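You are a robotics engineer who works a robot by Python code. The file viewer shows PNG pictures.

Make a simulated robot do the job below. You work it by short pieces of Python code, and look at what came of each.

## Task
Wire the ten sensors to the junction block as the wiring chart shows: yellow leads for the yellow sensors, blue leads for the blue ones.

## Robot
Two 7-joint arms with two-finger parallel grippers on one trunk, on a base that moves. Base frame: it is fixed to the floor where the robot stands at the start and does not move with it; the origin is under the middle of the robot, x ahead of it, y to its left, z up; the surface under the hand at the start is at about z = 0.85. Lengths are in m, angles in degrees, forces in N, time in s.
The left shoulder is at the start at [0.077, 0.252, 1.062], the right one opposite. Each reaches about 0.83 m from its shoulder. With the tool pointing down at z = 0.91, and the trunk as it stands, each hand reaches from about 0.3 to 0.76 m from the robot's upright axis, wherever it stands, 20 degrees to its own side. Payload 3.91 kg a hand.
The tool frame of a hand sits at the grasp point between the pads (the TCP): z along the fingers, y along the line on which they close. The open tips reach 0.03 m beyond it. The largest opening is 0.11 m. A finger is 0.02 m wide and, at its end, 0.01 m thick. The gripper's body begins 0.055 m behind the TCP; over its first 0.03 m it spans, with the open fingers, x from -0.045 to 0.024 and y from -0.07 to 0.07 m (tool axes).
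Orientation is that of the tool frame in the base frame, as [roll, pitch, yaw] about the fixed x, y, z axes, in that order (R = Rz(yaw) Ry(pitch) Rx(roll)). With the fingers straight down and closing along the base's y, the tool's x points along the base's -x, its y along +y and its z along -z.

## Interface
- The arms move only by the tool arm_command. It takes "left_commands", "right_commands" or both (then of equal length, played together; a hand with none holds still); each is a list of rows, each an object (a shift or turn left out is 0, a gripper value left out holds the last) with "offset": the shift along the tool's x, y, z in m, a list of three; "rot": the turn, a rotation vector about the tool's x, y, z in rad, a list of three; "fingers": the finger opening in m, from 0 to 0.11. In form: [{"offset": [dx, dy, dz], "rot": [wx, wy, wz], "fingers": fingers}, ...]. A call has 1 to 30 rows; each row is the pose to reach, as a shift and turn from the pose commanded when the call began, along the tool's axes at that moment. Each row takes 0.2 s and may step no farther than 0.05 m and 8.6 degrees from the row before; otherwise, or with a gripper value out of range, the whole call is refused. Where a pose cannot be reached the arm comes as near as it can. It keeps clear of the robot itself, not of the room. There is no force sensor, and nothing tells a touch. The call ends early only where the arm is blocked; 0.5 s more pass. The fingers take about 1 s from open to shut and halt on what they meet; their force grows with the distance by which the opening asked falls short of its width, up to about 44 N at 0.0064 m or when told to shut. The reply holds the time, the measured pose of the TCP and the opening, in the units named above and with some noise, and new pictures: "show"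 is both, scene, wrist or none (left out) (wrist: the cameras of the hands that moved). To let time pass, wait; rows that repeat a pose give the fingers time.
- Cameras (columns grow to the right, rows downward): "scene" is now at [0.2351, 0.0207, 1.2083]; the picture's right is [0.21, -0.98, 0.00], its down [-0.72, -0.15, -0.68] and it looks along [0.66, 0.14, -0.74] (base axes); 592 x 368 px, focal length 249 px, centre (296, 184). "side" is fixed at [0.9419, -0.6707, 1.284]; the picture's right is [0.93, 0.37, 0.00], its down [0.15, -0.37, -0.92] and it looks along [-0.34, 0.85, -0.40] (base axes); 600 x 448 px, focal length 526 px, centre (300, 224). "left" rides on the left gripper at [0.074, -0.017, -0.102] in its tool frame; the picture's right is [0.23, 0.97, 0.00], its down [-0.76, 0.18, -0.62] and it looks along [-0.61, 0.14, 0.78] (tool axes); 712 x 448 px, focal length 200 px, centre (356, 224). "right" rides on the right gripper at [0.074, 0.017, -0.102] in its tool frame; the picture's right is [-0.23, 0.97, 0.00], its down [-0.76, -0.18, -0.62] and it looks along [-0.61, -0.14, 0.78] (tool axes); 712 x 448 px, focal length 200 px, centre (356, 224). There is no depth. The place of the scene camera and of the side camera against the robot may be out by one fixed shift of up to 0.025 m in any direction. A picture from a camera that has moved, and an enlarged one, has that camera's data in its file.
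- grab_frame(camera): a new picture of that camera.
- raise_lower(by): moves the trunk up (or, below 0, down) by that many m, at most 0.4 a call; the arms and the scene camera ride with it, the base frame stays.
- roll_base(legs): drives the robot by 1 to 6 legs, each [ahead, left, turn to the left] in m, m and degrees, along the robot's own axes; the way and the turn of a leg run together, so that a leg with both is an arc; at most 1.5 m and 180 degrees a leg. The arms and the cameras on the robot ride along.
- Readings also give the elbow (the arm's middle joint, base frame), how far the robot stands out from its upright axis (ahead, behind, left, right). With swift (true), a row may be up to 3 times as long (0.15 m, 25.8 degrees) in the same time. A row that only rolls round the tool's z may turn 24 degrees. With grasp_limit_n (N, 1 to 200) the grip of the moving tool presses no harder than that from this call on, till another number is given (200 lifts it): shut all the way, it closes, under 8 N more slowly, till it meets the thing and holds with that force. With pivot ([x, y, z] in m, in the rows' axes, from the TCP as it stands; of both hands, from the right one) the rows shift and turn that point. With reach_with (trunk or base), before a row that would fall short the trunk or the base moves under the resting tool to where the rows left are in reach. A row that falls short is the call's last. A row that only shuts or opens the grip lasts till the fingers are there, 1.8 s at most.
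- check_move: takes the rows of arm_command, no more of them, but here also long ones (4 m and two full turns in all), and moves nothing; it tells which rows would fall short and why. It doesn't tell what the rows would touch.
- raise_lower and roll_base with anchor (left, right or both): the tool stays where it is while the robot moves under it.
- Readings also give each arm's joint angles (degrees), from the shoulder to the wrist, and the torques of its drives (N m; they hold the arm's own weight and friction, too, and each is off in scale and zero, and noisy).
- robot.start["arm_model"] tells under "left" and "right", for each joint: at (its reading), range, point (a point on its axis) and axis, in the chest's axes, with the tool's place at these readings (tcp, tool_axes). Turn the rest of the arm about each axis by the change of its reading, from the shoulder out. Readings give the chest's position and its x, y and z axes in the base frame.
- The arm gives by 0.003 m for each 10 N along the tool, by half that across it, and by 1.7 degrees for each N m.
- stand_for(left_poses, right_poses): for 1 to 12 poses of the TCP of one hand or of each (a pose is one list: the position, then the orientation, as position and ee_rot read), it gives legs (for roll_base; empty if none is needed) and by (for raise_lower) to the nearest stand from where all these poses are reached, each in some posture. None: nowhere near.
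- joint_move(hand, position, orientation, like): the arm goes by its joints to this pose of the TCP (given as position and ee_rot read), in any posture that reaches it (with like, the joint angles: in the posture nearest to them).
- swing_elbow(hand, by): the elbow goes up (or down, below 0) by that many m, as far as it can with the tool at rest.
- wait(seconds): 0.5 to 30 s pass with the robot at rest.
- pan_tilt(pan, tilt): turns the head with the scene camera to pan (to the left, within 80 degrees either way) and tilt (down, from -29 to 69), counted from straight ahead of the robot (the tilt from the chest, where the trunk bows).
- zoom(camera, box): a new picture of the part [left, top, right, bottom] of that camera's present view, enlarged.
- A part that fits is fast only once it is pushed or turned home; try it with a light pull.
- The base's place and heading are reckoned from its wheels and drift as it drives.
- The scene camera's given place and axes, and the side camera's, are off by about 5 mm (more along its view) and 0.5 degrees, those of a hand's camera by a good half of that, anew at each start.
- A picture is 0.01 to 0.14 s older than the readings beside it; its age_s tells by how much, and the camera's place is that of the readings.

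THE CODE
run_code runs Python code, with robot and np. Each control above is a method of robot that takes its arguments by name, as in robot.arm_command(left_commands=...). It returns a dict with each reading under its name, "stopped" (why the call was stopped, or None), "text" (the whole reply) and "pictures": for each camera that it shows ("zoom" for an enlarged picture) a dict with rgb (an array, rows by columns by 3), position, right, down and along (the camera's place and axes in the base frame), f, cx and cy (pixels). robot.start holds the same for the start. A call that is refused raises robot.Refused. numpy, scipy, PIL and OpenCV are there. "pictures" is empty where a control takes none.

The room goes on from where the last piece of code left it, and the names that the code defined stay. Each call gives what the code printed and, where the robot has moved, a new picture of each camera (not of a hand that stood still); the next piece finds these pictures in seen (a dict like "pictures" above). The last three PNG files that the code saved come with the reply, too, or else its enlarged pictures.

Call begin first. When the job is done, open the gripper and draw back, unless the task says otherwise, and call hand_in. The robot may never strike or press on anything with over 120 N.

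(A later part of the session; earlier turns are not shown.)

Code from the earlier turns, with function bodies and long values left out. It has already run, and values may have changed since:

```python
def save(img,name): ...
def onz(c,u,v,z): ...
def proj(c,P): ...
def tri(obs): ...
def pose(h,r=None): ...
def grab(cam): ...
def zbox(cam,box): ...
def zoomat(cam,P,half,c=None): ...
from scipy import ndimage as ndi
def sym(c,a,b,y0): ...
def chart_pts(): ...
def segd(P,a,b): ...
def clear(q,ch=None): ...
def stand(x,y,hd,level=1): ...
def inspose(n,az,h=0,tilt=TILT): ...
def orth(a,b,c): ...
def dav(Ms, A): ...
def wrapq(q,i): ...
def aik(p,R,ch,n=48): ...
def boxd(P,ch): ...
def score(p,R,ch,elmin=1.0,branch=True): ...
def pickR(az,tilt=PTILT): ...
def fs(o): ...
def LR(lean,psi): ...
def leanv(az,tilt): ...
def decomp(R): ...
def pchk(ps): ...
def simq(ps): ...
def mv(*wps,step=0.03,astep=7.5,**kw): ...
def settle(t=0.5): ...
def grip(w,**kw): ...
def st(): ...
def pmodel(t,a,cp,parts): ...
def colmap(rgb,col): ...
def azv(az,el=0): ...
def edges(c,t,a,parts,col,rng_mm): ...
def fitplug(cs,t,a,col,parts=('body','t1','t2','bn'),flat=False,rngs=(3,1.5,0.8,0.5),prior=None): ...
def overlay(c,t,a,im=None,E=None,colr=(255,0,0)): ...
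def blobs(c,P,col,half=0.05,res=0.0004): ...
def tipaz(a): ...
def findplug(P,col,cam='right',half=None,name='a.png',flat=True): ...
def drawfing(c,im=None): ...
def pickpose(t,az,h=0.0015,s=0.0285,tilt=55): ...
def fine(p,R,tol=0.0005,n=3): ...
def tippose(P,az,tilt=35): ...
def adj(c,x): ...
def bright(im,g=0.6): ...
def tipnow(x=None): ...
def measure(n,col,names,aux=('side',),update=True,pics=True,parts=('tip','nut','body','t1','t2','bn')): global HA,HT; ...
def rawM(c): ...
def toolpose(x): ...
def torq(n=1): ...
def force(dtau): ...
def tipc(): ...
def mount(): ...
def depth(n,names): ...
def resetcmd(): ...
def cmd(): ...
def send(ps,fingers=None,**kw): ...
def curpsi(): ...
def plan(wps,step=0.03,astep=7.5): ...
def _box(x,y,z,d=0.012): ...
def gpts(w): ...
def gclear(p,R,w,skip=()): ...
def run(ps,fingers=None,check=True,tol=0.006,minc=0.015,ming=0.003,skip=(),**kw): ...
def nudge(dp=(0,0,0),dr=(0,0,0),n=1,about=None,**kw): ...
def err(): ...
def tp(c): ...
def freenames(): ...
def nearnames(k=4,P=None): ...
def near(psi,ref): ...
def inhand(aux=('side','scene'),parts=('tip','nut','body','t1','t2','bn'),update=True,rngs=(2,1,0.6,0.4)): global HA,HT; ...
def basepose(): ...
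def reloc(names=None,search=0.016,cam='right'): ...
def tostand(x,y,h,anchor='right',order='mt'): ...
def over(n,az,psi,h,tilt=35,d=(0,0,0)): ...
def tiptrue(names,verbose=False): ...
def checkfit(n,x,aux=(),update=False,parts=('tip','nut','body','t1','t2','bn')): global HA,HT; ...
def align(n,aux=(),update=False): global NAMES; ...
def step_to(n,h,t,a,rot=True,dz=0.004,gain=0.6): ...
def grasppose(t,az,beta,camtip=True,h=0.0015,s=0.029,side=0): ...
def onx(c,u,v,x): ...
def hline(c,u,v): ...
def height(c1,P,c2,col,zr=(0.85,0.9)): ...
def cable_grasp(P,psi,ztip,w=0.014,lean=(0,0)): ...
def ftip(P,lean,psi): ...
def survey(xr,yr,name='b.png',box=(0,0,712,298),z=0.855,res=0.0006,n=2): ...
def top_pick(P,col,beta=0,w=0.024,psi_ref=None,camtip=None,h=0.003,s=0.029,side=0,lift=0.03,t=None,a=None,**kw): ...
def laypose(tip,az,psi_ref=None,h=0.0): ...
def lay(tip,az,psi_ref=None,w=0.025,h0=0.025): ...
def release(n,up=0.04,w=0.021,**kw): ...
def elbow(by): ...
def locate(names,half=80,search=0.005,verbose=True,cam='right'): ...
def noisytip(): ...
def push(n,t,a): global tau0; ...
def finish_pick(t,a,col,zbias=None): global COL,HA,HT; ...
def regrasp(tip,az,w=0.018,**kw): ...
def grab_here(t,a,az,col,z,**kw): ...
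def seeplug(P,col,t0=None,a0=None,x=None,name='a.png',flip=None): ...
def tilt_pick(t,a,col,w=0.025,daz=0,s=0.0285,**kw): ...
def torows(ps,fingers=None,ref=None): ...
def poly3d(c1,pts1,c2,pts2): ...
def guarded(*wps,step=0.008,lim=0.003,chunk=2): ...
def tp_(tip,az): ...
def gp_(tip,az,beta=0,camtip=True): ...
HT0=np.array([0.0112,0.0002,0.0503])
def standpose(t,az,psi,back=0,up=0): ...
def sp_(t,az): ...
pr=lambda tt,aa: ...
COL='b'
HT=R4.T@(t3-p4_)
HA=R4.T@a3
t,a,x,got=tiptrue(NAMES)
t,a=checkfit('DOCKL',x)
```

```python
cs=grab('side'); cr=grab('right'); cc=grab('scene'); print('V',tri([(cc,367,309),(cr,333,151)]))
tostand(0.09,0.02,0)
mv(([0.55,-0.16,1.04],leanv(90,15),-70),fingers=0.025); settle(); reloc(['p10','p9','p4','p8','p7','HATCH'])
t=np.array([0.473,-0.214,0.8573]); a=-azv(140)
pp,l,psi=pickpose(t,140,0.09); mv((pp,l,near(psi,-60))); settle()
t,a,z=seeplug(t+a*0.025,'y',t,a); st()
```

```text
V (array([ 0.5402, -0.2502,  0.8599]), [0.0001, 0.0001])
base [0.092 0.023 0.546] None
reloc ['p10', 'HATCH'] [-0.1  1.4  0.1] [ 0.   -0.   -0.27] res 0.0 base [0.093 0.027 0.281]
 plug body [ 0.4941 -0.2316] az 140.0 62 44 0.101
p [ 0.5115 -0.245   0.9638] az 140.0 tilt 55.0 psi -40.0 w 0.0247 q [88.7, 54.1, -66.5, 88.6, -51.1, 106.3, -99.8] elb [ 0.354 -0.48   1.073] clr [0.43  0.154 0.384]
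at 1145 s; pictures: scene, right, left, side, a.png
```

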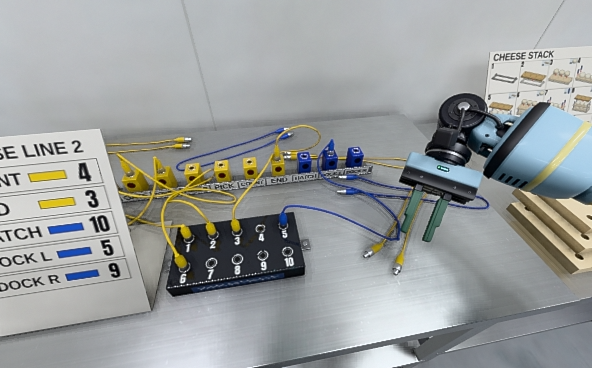

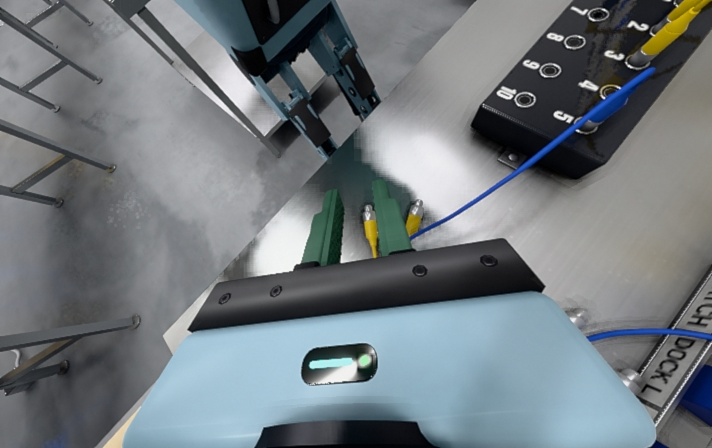

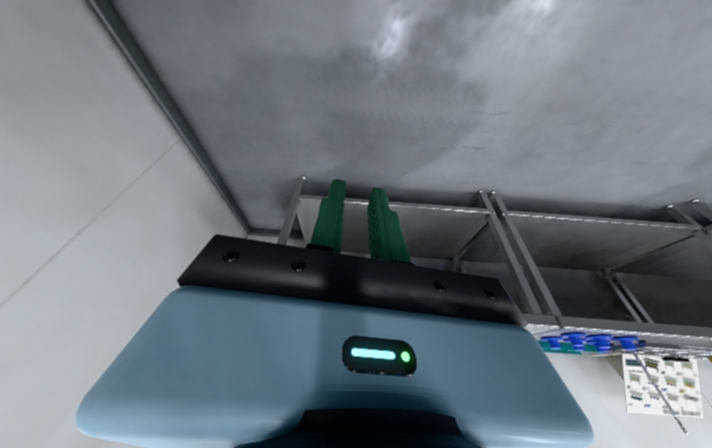

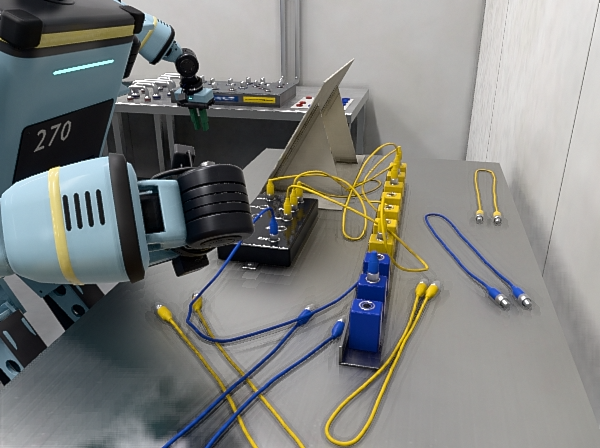

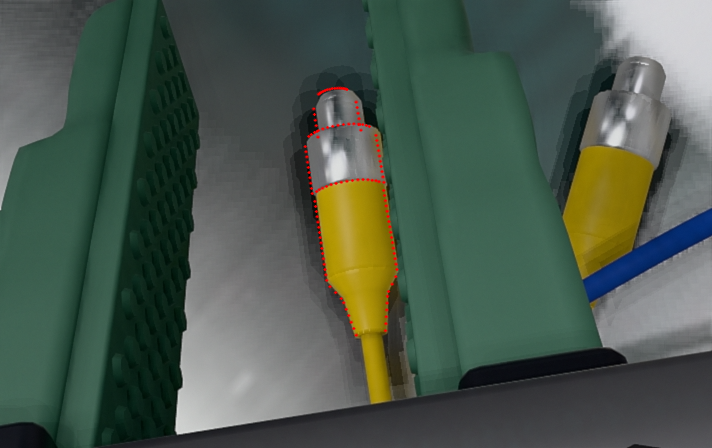

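```python
tilt_pick(t,a,'y')
mv(([0.455,-0.16,0.93],leanv(130,52),-45),([0.46,-0.09,0.99],leanv(110,45),-45),step=0.012); settle(); st()
```

```text
plug body [ 0.4938 -0.2323] az 139.9 57 52 0.058
 plug body [ 0.4938 -0.2327] az 139.8 57 50 0.077
 plug body [ 0.4944 -0.2331] az 140.0 44 36 0.104
 width 0.0132 HT [10.8085  0.0788 50.2106] HA [-0.5725  0.002  -0.8199] corner h 1.0
p [ 0.4611 -0.0904  0.9904] az 110.0 tilt 45.0 psi -45.0 w 0.0132 q [88.0, 53.8, -64.5, 123.5, -68.8, 69.3, -72.6] elb [ 0.353 -0.479  1.069] clr [0.303 0.151 0.5  ]
at 1156 s; pictures: scene, right, side, a.png
```

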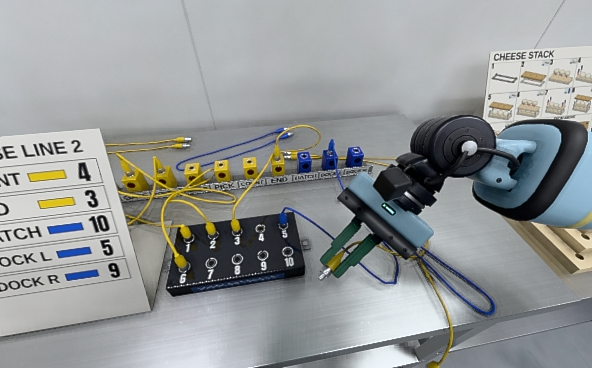

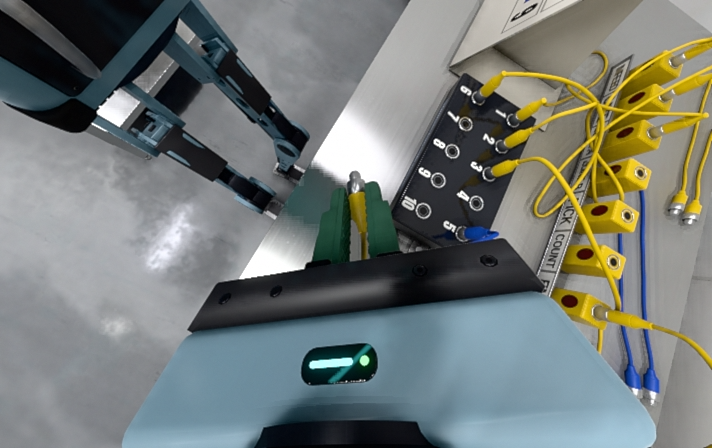

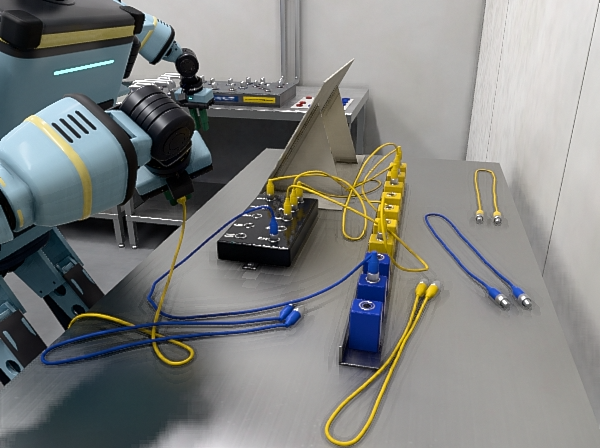

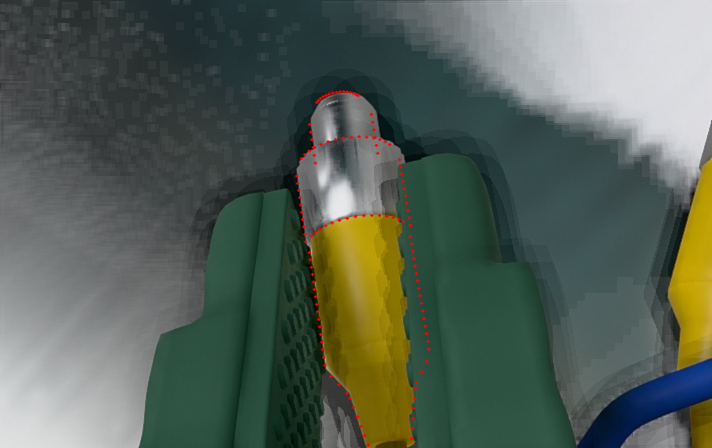

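```python
save(bright(zbox('side',[20,250,260,420])['rgb']),'a.png')
save(bright(zbox('scene',[360,230,560,368])['rgb']),'b.png')
```

```text
at 1157 s; pictures: a.png, b.png
```

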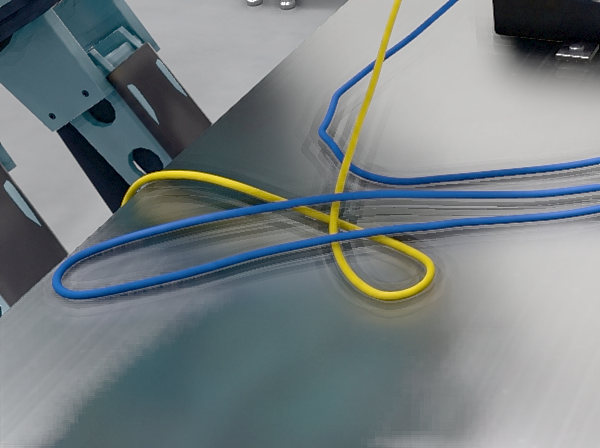

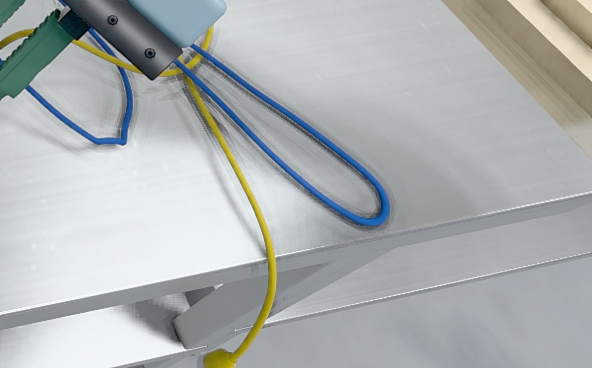

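```python
guarded(([0.55,-0.10,1.08],leanv(70,42),-40),([0.60,-0.10,1.17],leanv(50,42),-30),step=0.012,lim=0.004,chunk=3); settle(); st()
save(bright(zbox('side',[20,200,360,420])['rgb']),'a.png')
```

```text
lag mm [np.float64(1.3), np.float64(3.2), np.float64(1.4), np.float64(3.5), np.float64(1.7), np.float64(2.9), np.float64(3.5)]
p [ 0.6024 -0.1021  1.1694] az 50.0 tilt 42.0 psi -30.0 w 0.0132 q [114.3, 45.7, -60.3, 113.8, -91.7, 77.1, -80.8] elb [ 0.404 -0.448  1.169] clr [0.32  0.248 0.43 ]
at 1165 s; pictures: scene, right, side, a.png
```

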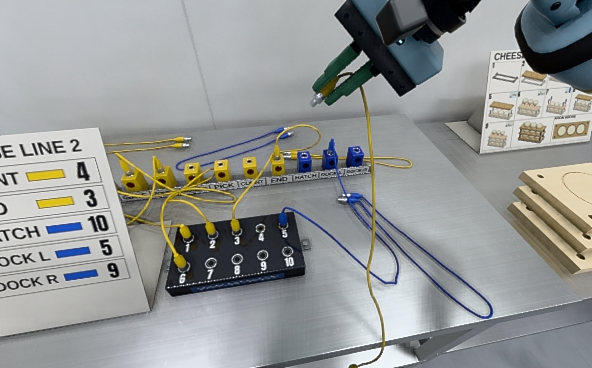

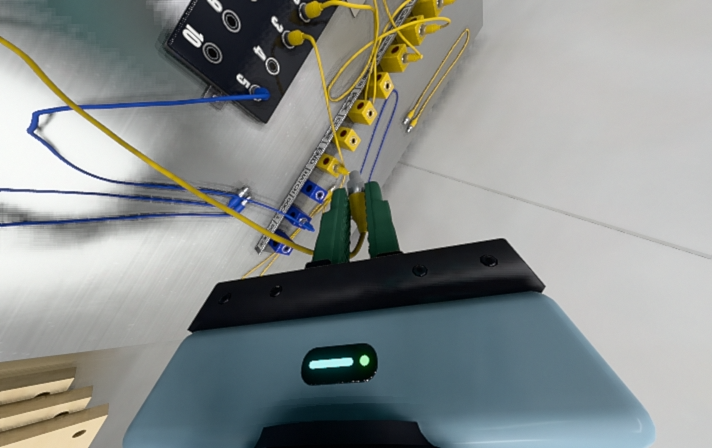

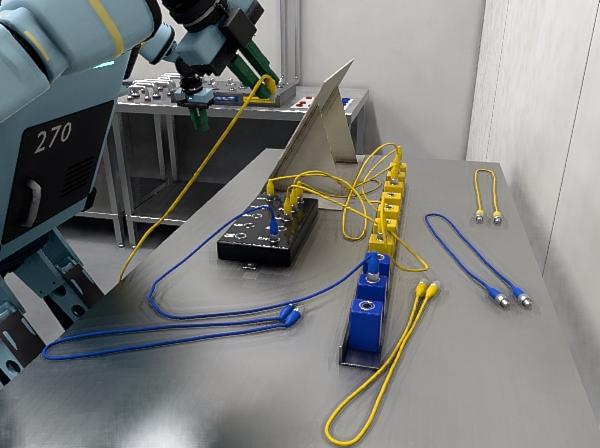

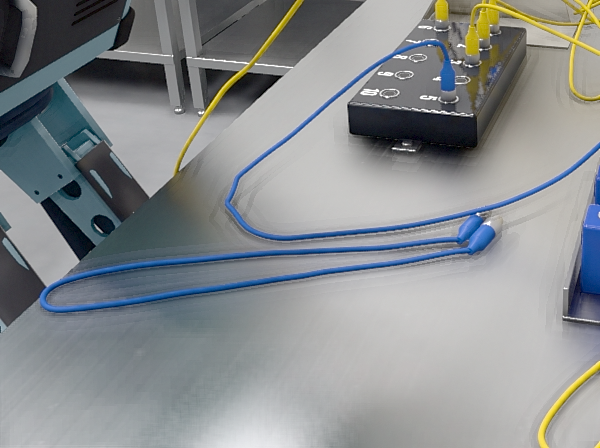

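```python
guarded(([0.60,-0.13,1.33],leanv(30,65),-25),([0.60,-0.15,1.44],leanv(25,78),-25),step=0.012,lim=0.0045,chunk=3); settle(); st()
```

```text
lag mm [np.float64(2.5), np.float64(2.0), np.float64(4.0), np.float64(3.8), np.float64(2.9), np.float64(2.6), np.float64(3.3), np.float64(3.3)]
p [ 0.602  -0.1518  1.4383] az 25.0 tilt 78.0 psi -25.0 w 0.0132 q [132.4, 44.4, -50.3, 108.1, -111.4, 76.1, -89.2] elb [ 0.385 -0.445  1.264] clr [0.479 0.34  0.487]
at 1178 s; pictures: scene, right, side
```

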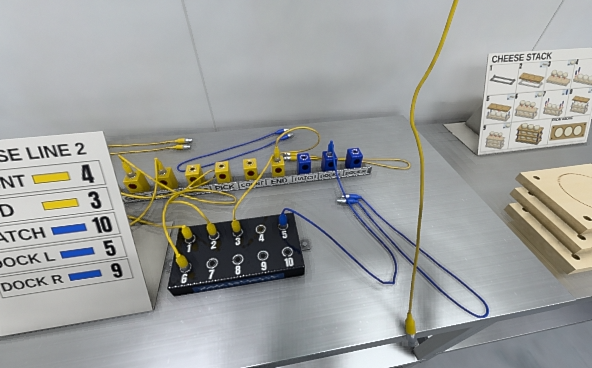

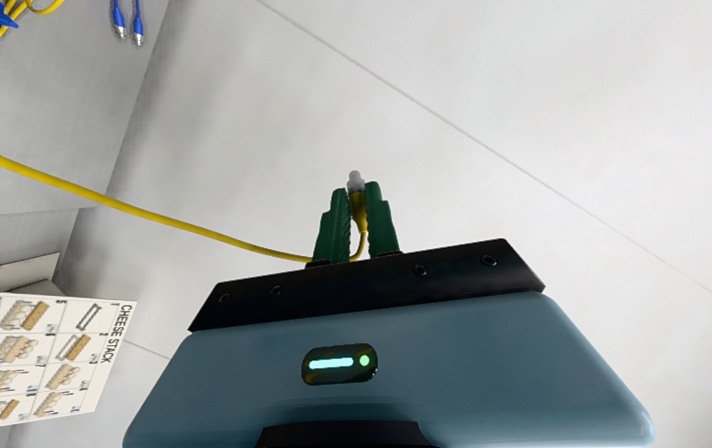

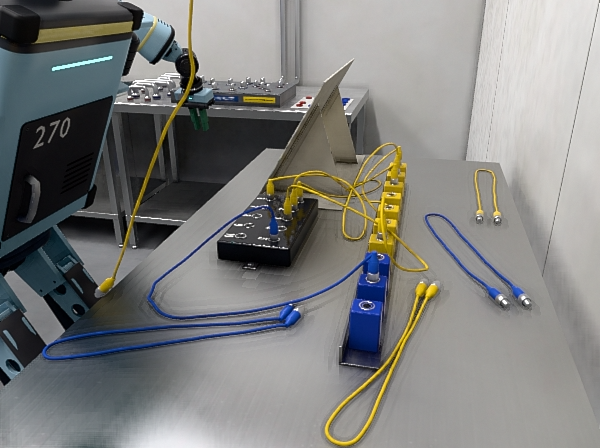

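```python
guarded(([0.50,-0.18,1.49],leanv(50,80),-10),([0.50,-0.18,1.58],leanv(50,88),-10),step=0.008,lim=0.0045,chunk=4); settle(2); st()
```

```text
[np.float64(4.4), np.float64(4.0), np.float64(4.1), np.float64(4.9)]
Traceback (most recent call last):
  File "code168", line 2, in <module>
    guarded(([0.50,-0.18,1.49],leanv(50,80),-10),([0.50,-0.18,1.58],leanv(50,88),-10),step=0.008,lim=0.0045,chunk=4); settle(2); st()
    ~~~~~~~^^^^^^^^^^^^^^^^^^^^^^^^^^^^^^^^^^^^^^^^^^^^^^^^^^^^^^^^^^^^^^^^^^^^^^^^^^^^^^^^^^^^^^^^^^^^^^^^^^^^^^^^^
  File "code133", line 13, in guarded
    print(es); back=ps[max(0,i-2)]; send([back]); raise RuntimeError('lag %s'%e)
                                                  ^^^^^^^^^^^^^^^^^^^^^^^^^^^^^^
RuntimeError: lag [ 0.0047 -0.0011 -0.0007]
at 1184 s; pictures: scene, right, side
```

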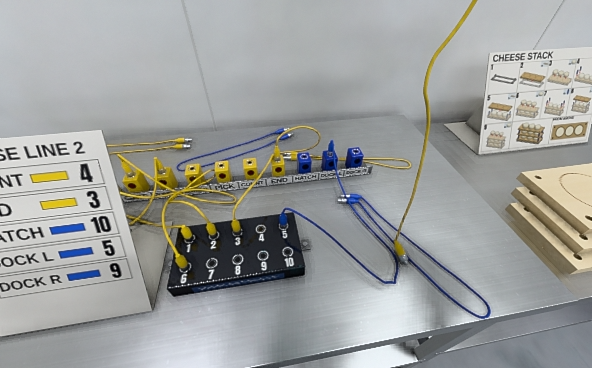

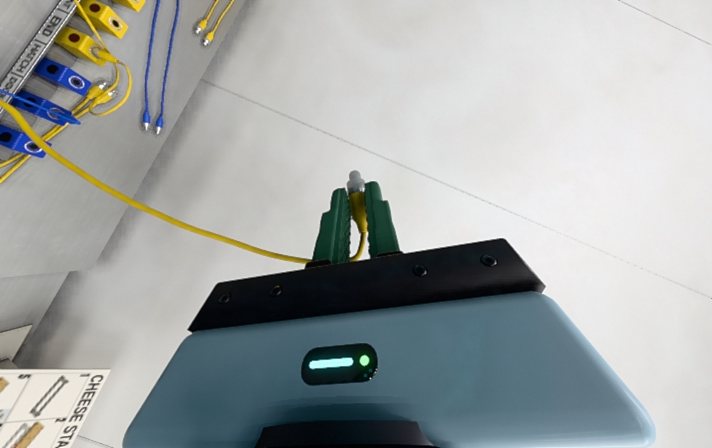

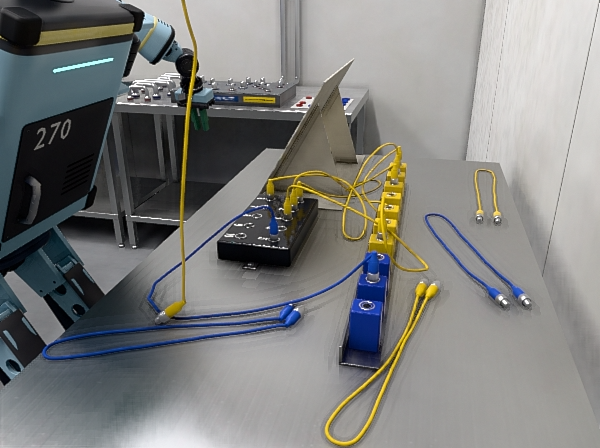

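```python
settle(); print((pose('right')[0]-cmd()[0])*1000); resetcmd()
mv(([0.54,-0.19,1.57],leanv(40,88),-15),step=0.008); settle(1)
mv(([0.74,-0.30,1.57],leanv(10,88),-25),step=0.004); settle(3); st()
```

```text
[ 3.0606 -1.8632 -1.6667]
p [ 0.7402 -0.2983  1.5721] az 10.0 tilt 88.0 psi -25.0 w 0.0132 q [144.4, 33.9, -54.0, 57.9, -117.2, 61.5, -132.7] elb [ 0.396 -0.391  1.323] clr [0.551 0.401 0.368]
at 1208 s; pictures: scene, right, side
```

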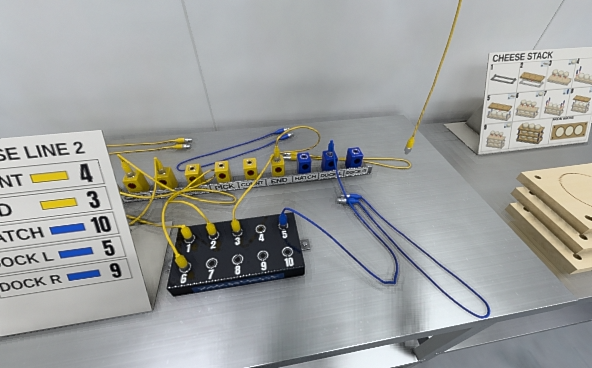

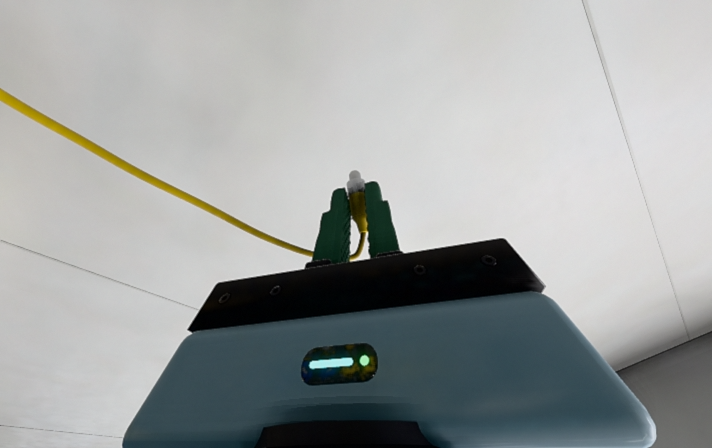

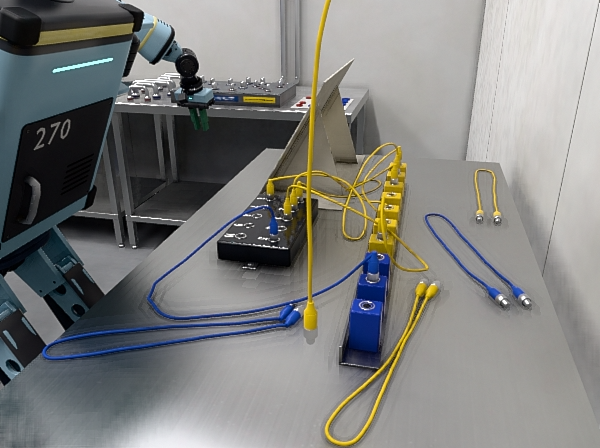

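```python
mv(([0.735,-0.31,1.505],leanv(10,86),-25),step=0.004); settle(2)
mv(([0.68,-0.30,1.46],leanv(10,80),-25),([0.62,-0.25,1.37],leanv(12,68),-20),([0.60,-0.15,1.25],leanv(12,50),-8),over('p4',8,8,0.14),step=0.01); settle(1); st()
```

```text
p [0.5733 0.0236 1.0735] az 8.0 tilt 35.0 psi 8.0 w 0.0132 q [119.5, 17.3, -82.8, 114.1, -117.1, 94.8, -93.8] elb [ 0.477 -0.294  1.193] clr [0.139 0.275 0.48 ]
at 1230 s; pictures: scene, right, side
```

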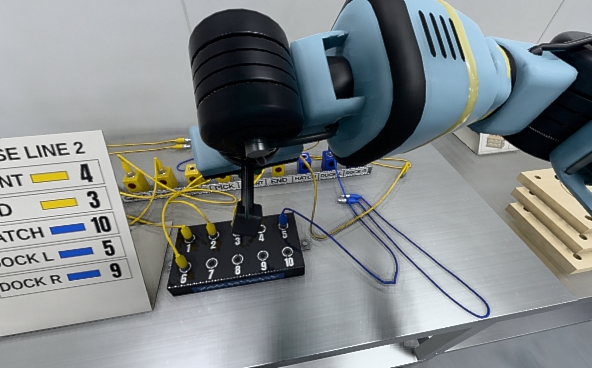

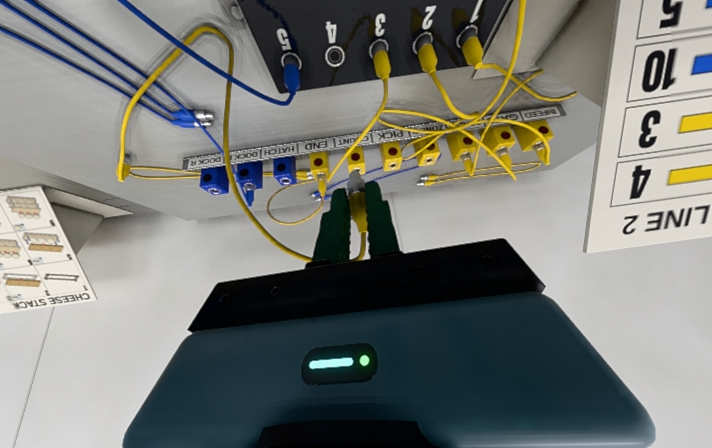

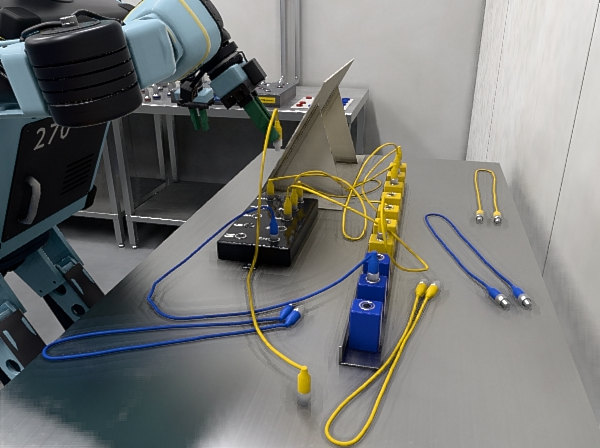

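```python
mv(over('p4',5,5,0.06),step=0.01); settle(); reloc(['p4','p9','p10','p8','p7'])
mv(over('p4',5,5,0.018),step=0.01); t,a=align('p4',aux=('side',),update=False)
```

```text
reloc ['p4', 'p9', 'p10', 'p8'] [-1.1 -0.1  0.6] [-0.01 -0.01  0.22] res 0.03 base [0.091 0.025 0.503]
locate ['p4', 'p9', 'p10', 'p8', 'p7'] shift mm [ 0.85 -0.55 -1.13] deg [ 0.12  0.02 -0.18] res 1.2
 fit 120 77 0.181 change mm [-0.93 -0.19  0.63] tip-socket [-2.85  1.17 19.18] lean [-0.4  0.9]
 at [-0.52  0.34  9.04] [-0.1 -0. ] ['p4', 'p9', 'p10', 'p8']
 at [-0.59  0.39  4.31] [-0.  -0.1] ['p4', 'p9', 'p10', 'p8']
 fit 111 76 0.129 change mm [-0.47 -0.28  0.67] tip-socket [-1.06  0.11  4.98] lean [-1.2  0.6]
at 1238 s; pictures: scene, right, side, m.png
```

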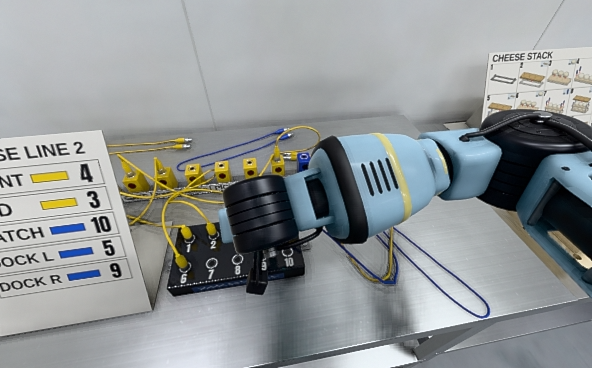

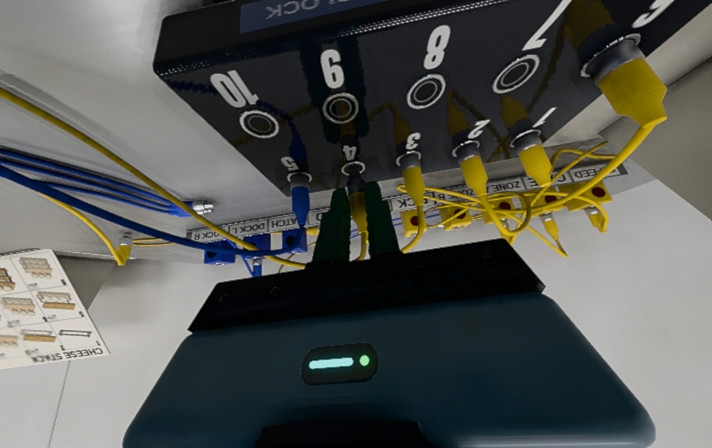

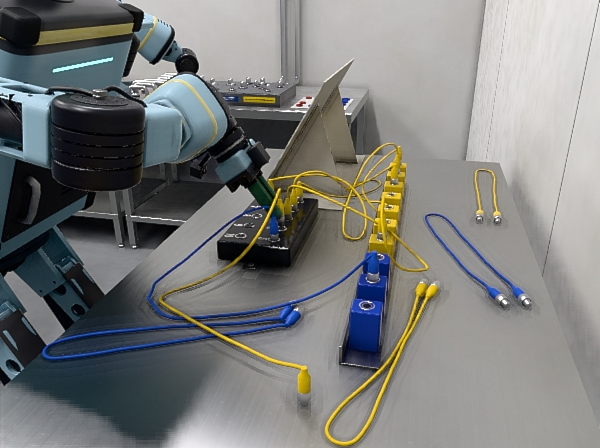

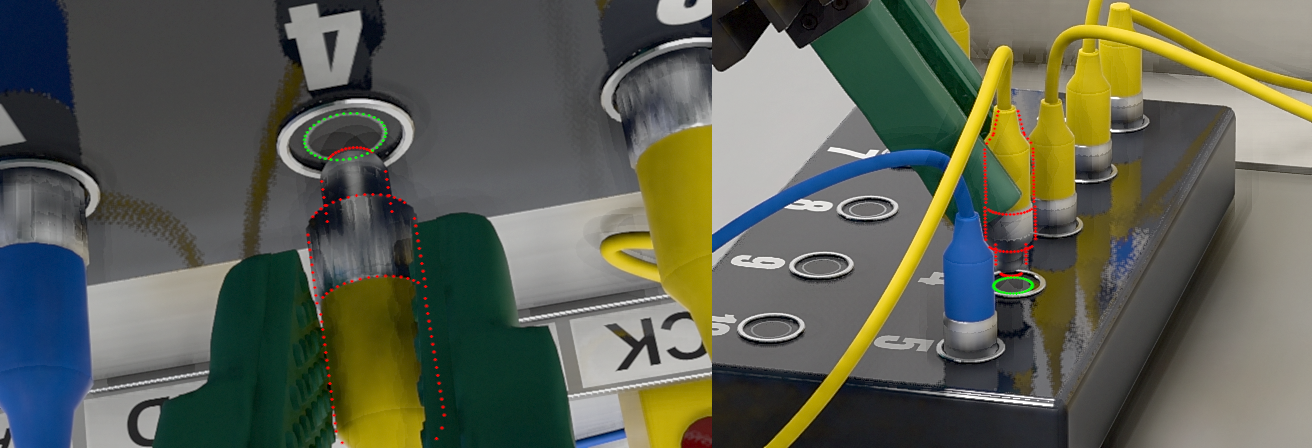

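```python
t=t+np.array([-0.0004,-0.0002,0.0003])
push('p4',t,a)
```

```text
enter [ 1.03  0.06 -4.72] F [ 1.4 -1.6  6.7] 3
 cmd -11.2 [ 1.04  0.1  -6.3 ] F [ 2.5 -3.6  9.7] 3
 cmd -15.4 [  1.1    0.06 -10.35] F [ 0.6 -1.9 10.2] 3
 cmd -19.6 [  1.16   0.11 -10.38] F [ 0.4 -3.7 19.1] 3
 pull [  1.03   0.06 -10.23] F [ 1.5 -0.2 -8.7]
at 1248 s; pictures: scene, right, side, m.png
```

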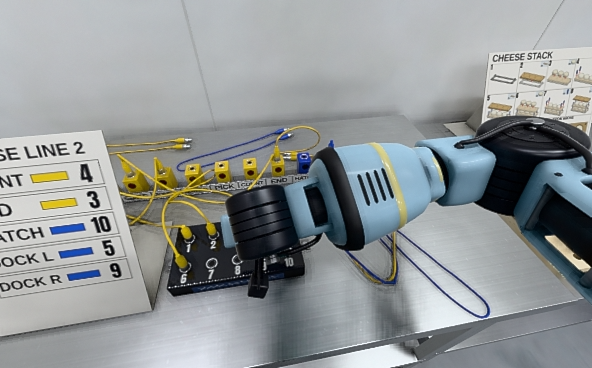

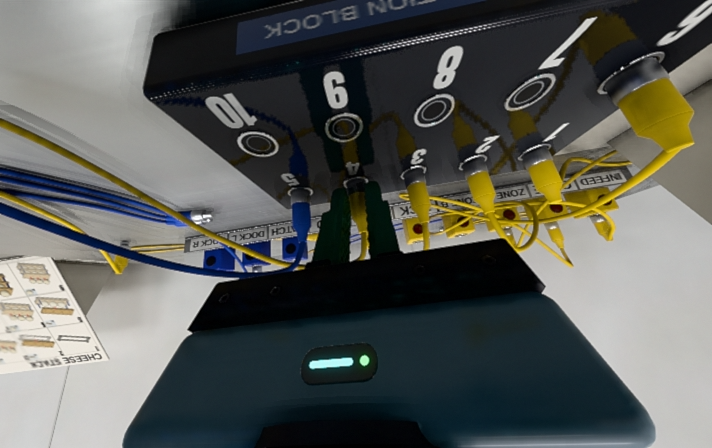

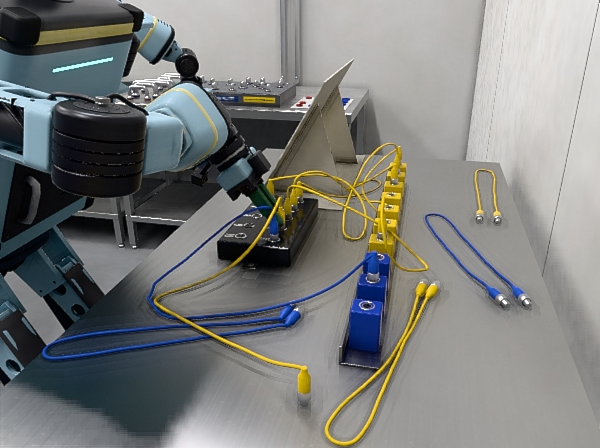

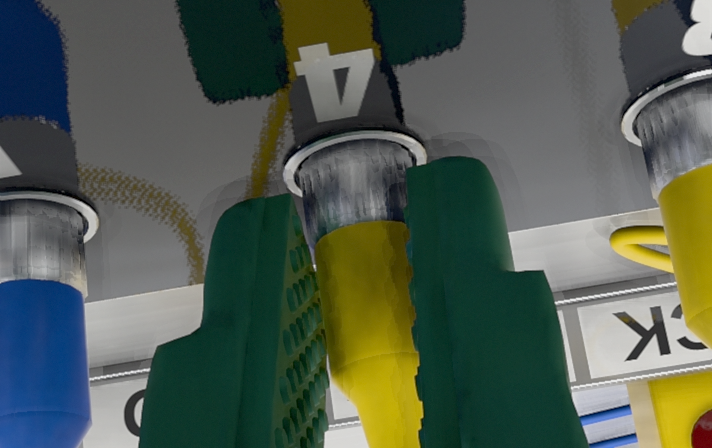

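```python
release('p4',up=0.07); settle()
cs=grab('side'); save(bright(zbox('side',[250,330,370,420])['rgb']),'b.png')
ts=onz(cs,304,370,0.903); print(ts); ts[2]=0.849
def stand_see(t0,az,psi,col,w=0.032):
    mv(standpose(t0,az,psi,0.0,0.085),fingers=w,step=0.02); settle()
    za=zoomat('right',t0+[0,0,0.025],70)
    mv(standpose(t0,az,psi,0.04,0.05),standpose(t0,az,psi,0.04,0.005),step=0.015); settle()
    zb=zoomat('right',t0+[0,0,0.025],70)
    # centroid of the coloured body in both views
    def cen(z,P):
        m=ndi.binary_opening(colmap(z['rgb'],col)>0.35,np.ones((33,33))); lab,n=ndi.label(m); uv=proj(z,P)
        cs_=[np.array(ndi.center_of_mass(lab==i)[::-1])+.5 for i in range(1,n+1)]
        return min(cs_,key=lambda c:np.linalg.norm(c-uv))
    try:
        P,r=tri([(z,*cen(z,t0+[0,0,0.032])) for z in (za,zb)]); print(' centroid',P,r); t0=np.array([P[0],P[1],0.849])
    except ValueError as e: print(' no centroid')
    pr=lambda tt,aa:np.r_[(tt[2]-0.849)/1e-3*0.5,aa[:2]/0.02*0.5]; best=None
    for d in (-0.003,0,0.003):
        o=fitplug([za,zb],t0+azv(az)*d,np.array([0,0,1.]),col,rngs=(3,1.5,0.8,0.5),prior=pr)
        if best is None or o[2]['inl']>best[2]['inl']: best=o
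    t1,a1,info=best; print(' standing',t1,a1,info['n'],info['inl'],info['med'])
    save(np.hstack([bright(overlay(z,t1,a1),0.7) for z in [za,zb]]),'a.png'); return t1,a1
def stand_grab(t1,a1,az,psi,col):
    global HT,HA,COL
    mv(standpose(t1,az,psi,0.03,0.0),step=0.015); settle()
    bs=[pose('right')[0]-cmd()[0],toolpose(np.zeros(6))[0]-cmd()[0]]
    mv(standpose(t1,az,psi,0.012,0.0),step=0.006); settle(); bs+=[pose('right')[0]-cmd()[0],toolpose(np.zeros(6))[0]-cmd()[0]]
    z3=zoomat('right',t1+[0,0,0.025],70); p3,R3=tp(z3)
    t2,a2,info=fitplug([z3],t1,a1,col,rngs=(2,1,0.5),prior=lambda tt,aa:np.r_[(tt-t1)@azv(az)/1e-3*2,aa[:2]/0.02*0.5]); print(' near',t2,a2,info['n'],info['inl'],info['med'])
    if info['inl']<35 or np.linalg.norm(t2-t1)>0.004: save(overlay(z3,t2,a2),'a.png'); raise RuntimeError('standing plug lost')
    b=p3-cmd()[0]; b=b-azv(az)*((b-np.mean(bs,0))@azv(az))
    pp,l,_=standpose(t2,az,psi); mv((pp-b,l,psi),step=0.004); settle()
    im=zoomat('right',t2+[0,0,0.025],70)['rgb']; wd=grip(0.0); settle()
    z4=zoomat('right',t2+[0,0,0.025],70); p,R=tp(z4); COL=col
    tt=p+R@HT0; v=tt-z4['position']; v/=np.linalg.norm(v)
    t3,a3,info=fitplug([z4],tt,np.array([0,0,1.]),col,rngs=(2,1,0.5),prior=lambda t_,a_:np.r_[(t_-tt)@v/1e-3*2,a_[:2]/0.02*0.5])
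    HT=R.T@(t3-p); HA=R.T@a3; print(' width',wd,'HT',HT*1000,HA,info['n'],info['inl'],info['med'])
    save(bright(np.hstack([im,overlay(z4,t3,a3)]),0.7),'a.png')
    if not 0.0122<wd<0.0145: raise RuntimeError('odd grip')
    nudge([0,0,0.04],n=3)
mv(([0.56,-0.08,1.12],leanv(10,25),-30),([0.66,-0.28,1.10],leanv(50,10),-170),([0.72,-0.38,1.05],leanv(80,25),-270)); st()
```

```text
[ 0.7255 -0.3619  0.903 ]
p [ 0.7204 -0.3781  1.0515] az 80.0 tilt 25.0 psi -270.0 w 0.0213 q [108.3, 44.7, -63.1, 50.2, -83.5, 98.2, 97.6] elb [ 0.403 -0.44   1.157] clr [0.555 0.234 0.283]
at 1261 s; pictures: scene, right, side, b.png
```

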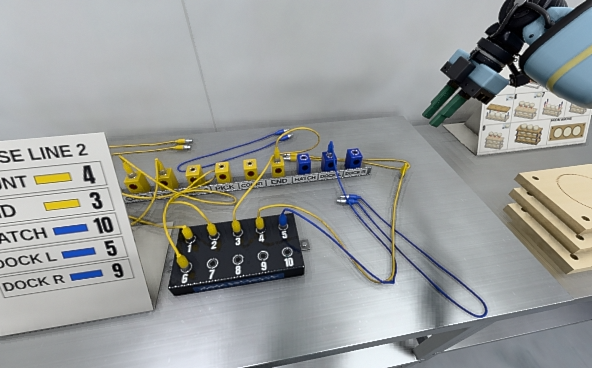

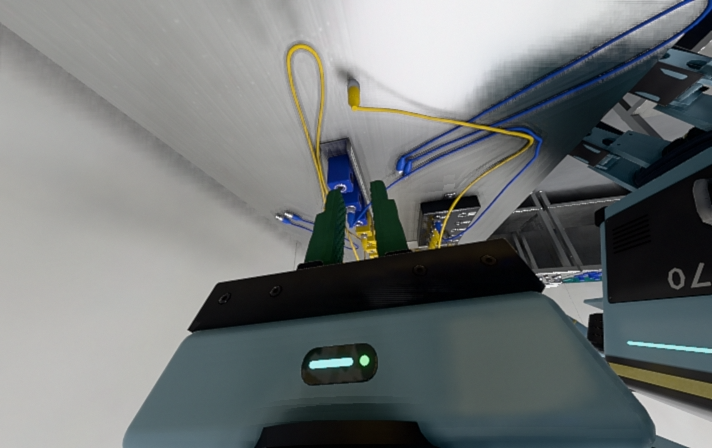

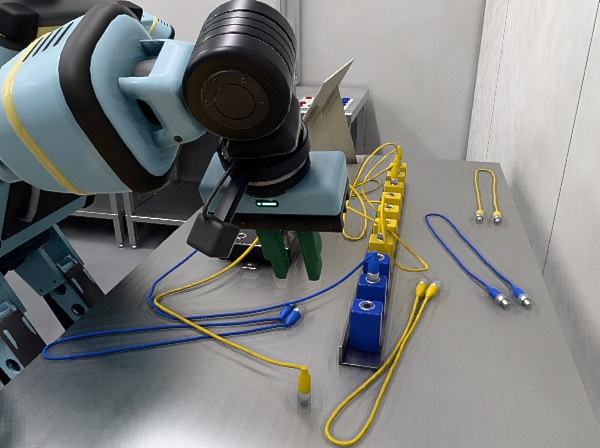

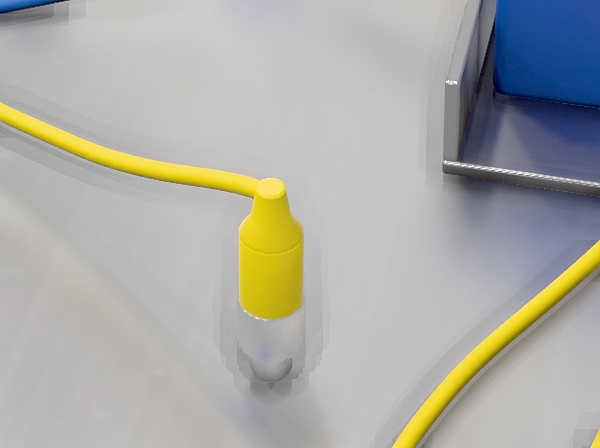

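```python
t1,a1=stand_see(ts,92,-268,'y'); st()
```

```text
Traceback (most recent call last):
  File "code174", line 2, in <module>
    t1,a1=stand_see(ts,92,-268,'y'); st()
          ~~~~~~~~~^^^^^^^^^^^^^^^^
  File "code173", line 8, in stand_see
    mv(standpose(t0,az,psi,0.04,0.05),standpose(t0,az,psi,0.04,0.005),step=0.015); settle()
    ~~^^^^^^^^^^^^^^^^^^^^^^^^^^^^^^^^^^^^^^^^^^^^^^^^^^^^^^^^^^^^^^^^^^^^^^^^^^^
  File "code27", line 50, in mv
    def mv(*wps,step=0.03,astep=7.5,**kw): run(plan(wps,step,astep),**kw)
                                           ~~~^^^^^^^^^^^^^^^^^^^^^^^^^^^
  File "code37", line 43, in run
    if 'every row is in reach' not in t: raise RuntimeError('CHECK '+t)
                                         ^^^^^^^^^^^^^^^^^^^^^^^^^^^^^^
RuntimeError: CHECK right hand would fall short: row 2, 3, 4, 5, 6, 7, 8 (row 2: the arm is stretched; short by 0.004 m and 0.0 degrees; the last pose is in reach with the trunk moved by -0.1 m; with reach_with the robot looks for a place from which the rows are in reach)
at 1263 s; pictures: scene, right, side, 2883_zoom.png
```

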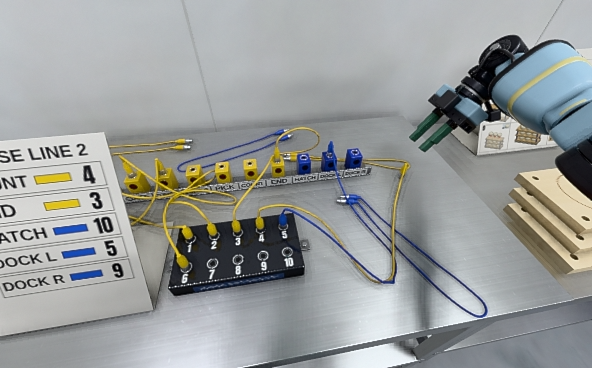

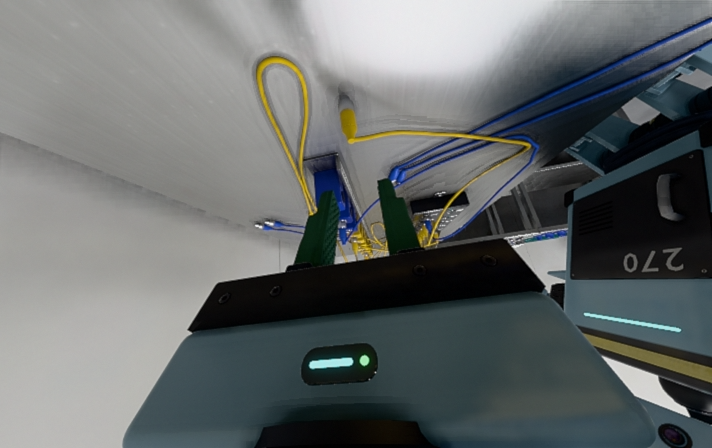

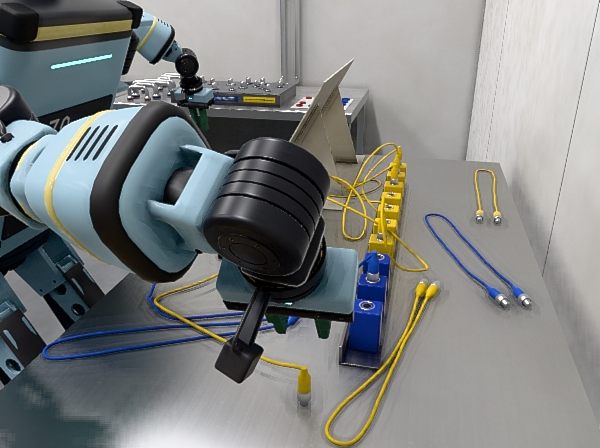

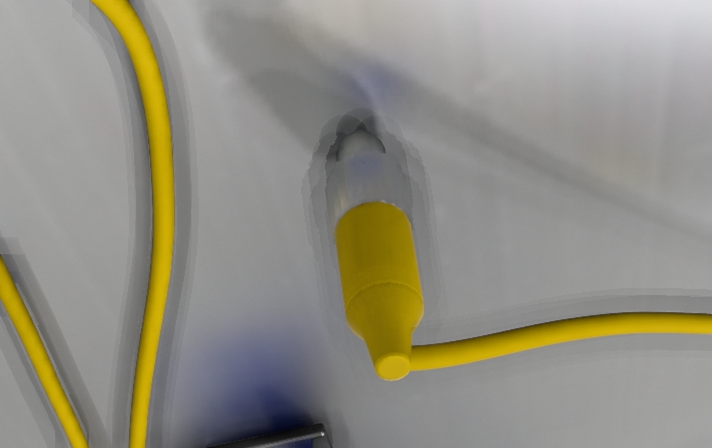

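```python
tostand(0.165,-0.02,0)
t1,a1=stand_see(ts,92,-268,'y'); st()
```

```text
base [ 0.162 -0.022  0.203] None
 centroid [ 0.7225 -0.3552  0.8829] [0.0002, 0.0002]
 standing [ 0.7225 -0.353   0.8483] [ 0.0029 -0.0011  1.    ] 125 116 0.12
p [ 0.729  -0.4214  0.9015] az 92.0 tilt 35.0 psi -268.0 w 0.0322 q [85.6, 53.0, -58.9, 60.8, -73.4, 88.0, 90.4] elb [ 0.424 -0.523  1.075] clr [0.547 0.142 0.268]
at 1270 s; pictures: scene, right, left, side, a.png
```

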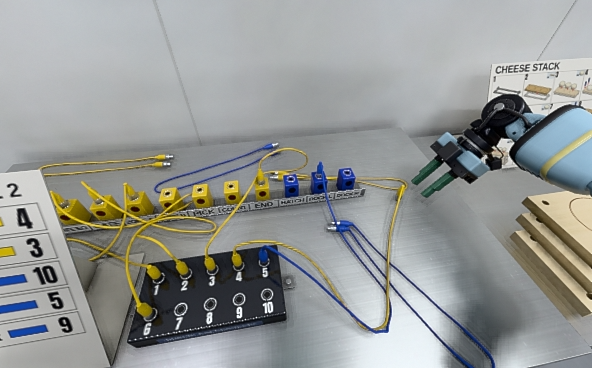

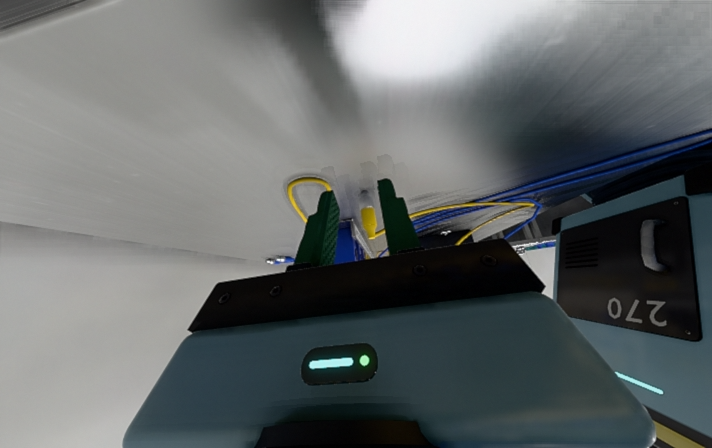

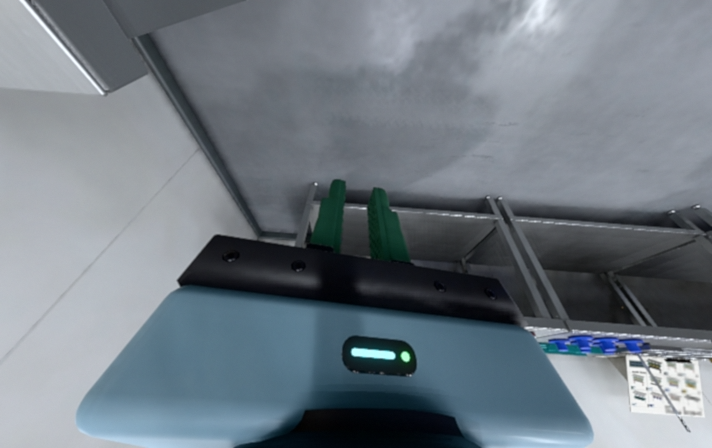

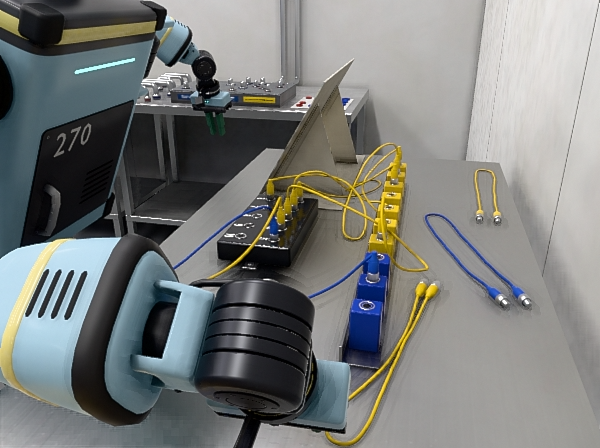

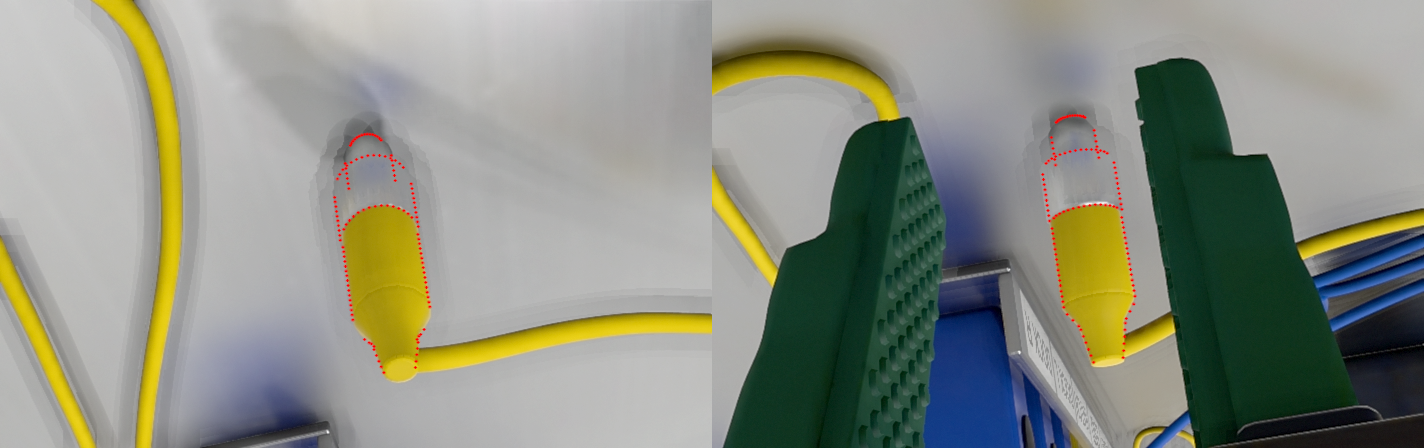

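```python
stand_grab(t1,a1,92,-268,'y')
mv(([0.71,-0.33,1.06],leanv(80,25),-268),([0.68,-0.20,1.19],leanv(30,12),-268),step=0.015); settle(); st()
```

```text
near [ 0.7232 -0.353   0.8488] [0.0006 0.0011 1.    ] 63 59 0.023
 width 0.0134 HT [11.157   0.3055 50.2929] [-0.5703 -0.001  -0.8214] 46 38 0.069
p [ 0.6806 -0.2003  1.1901] az 30.0 tilt 12.0 psi -268.0 w 0.0134 q [126.8, 37.8, -72.2, 95.1, -82.4, 104.2, 148.0] elb [ 0.495 -0.452  1.243] clr [0.398 0.322 0.328]
at 1282 s; pictures: scene, right, side, a.png
```

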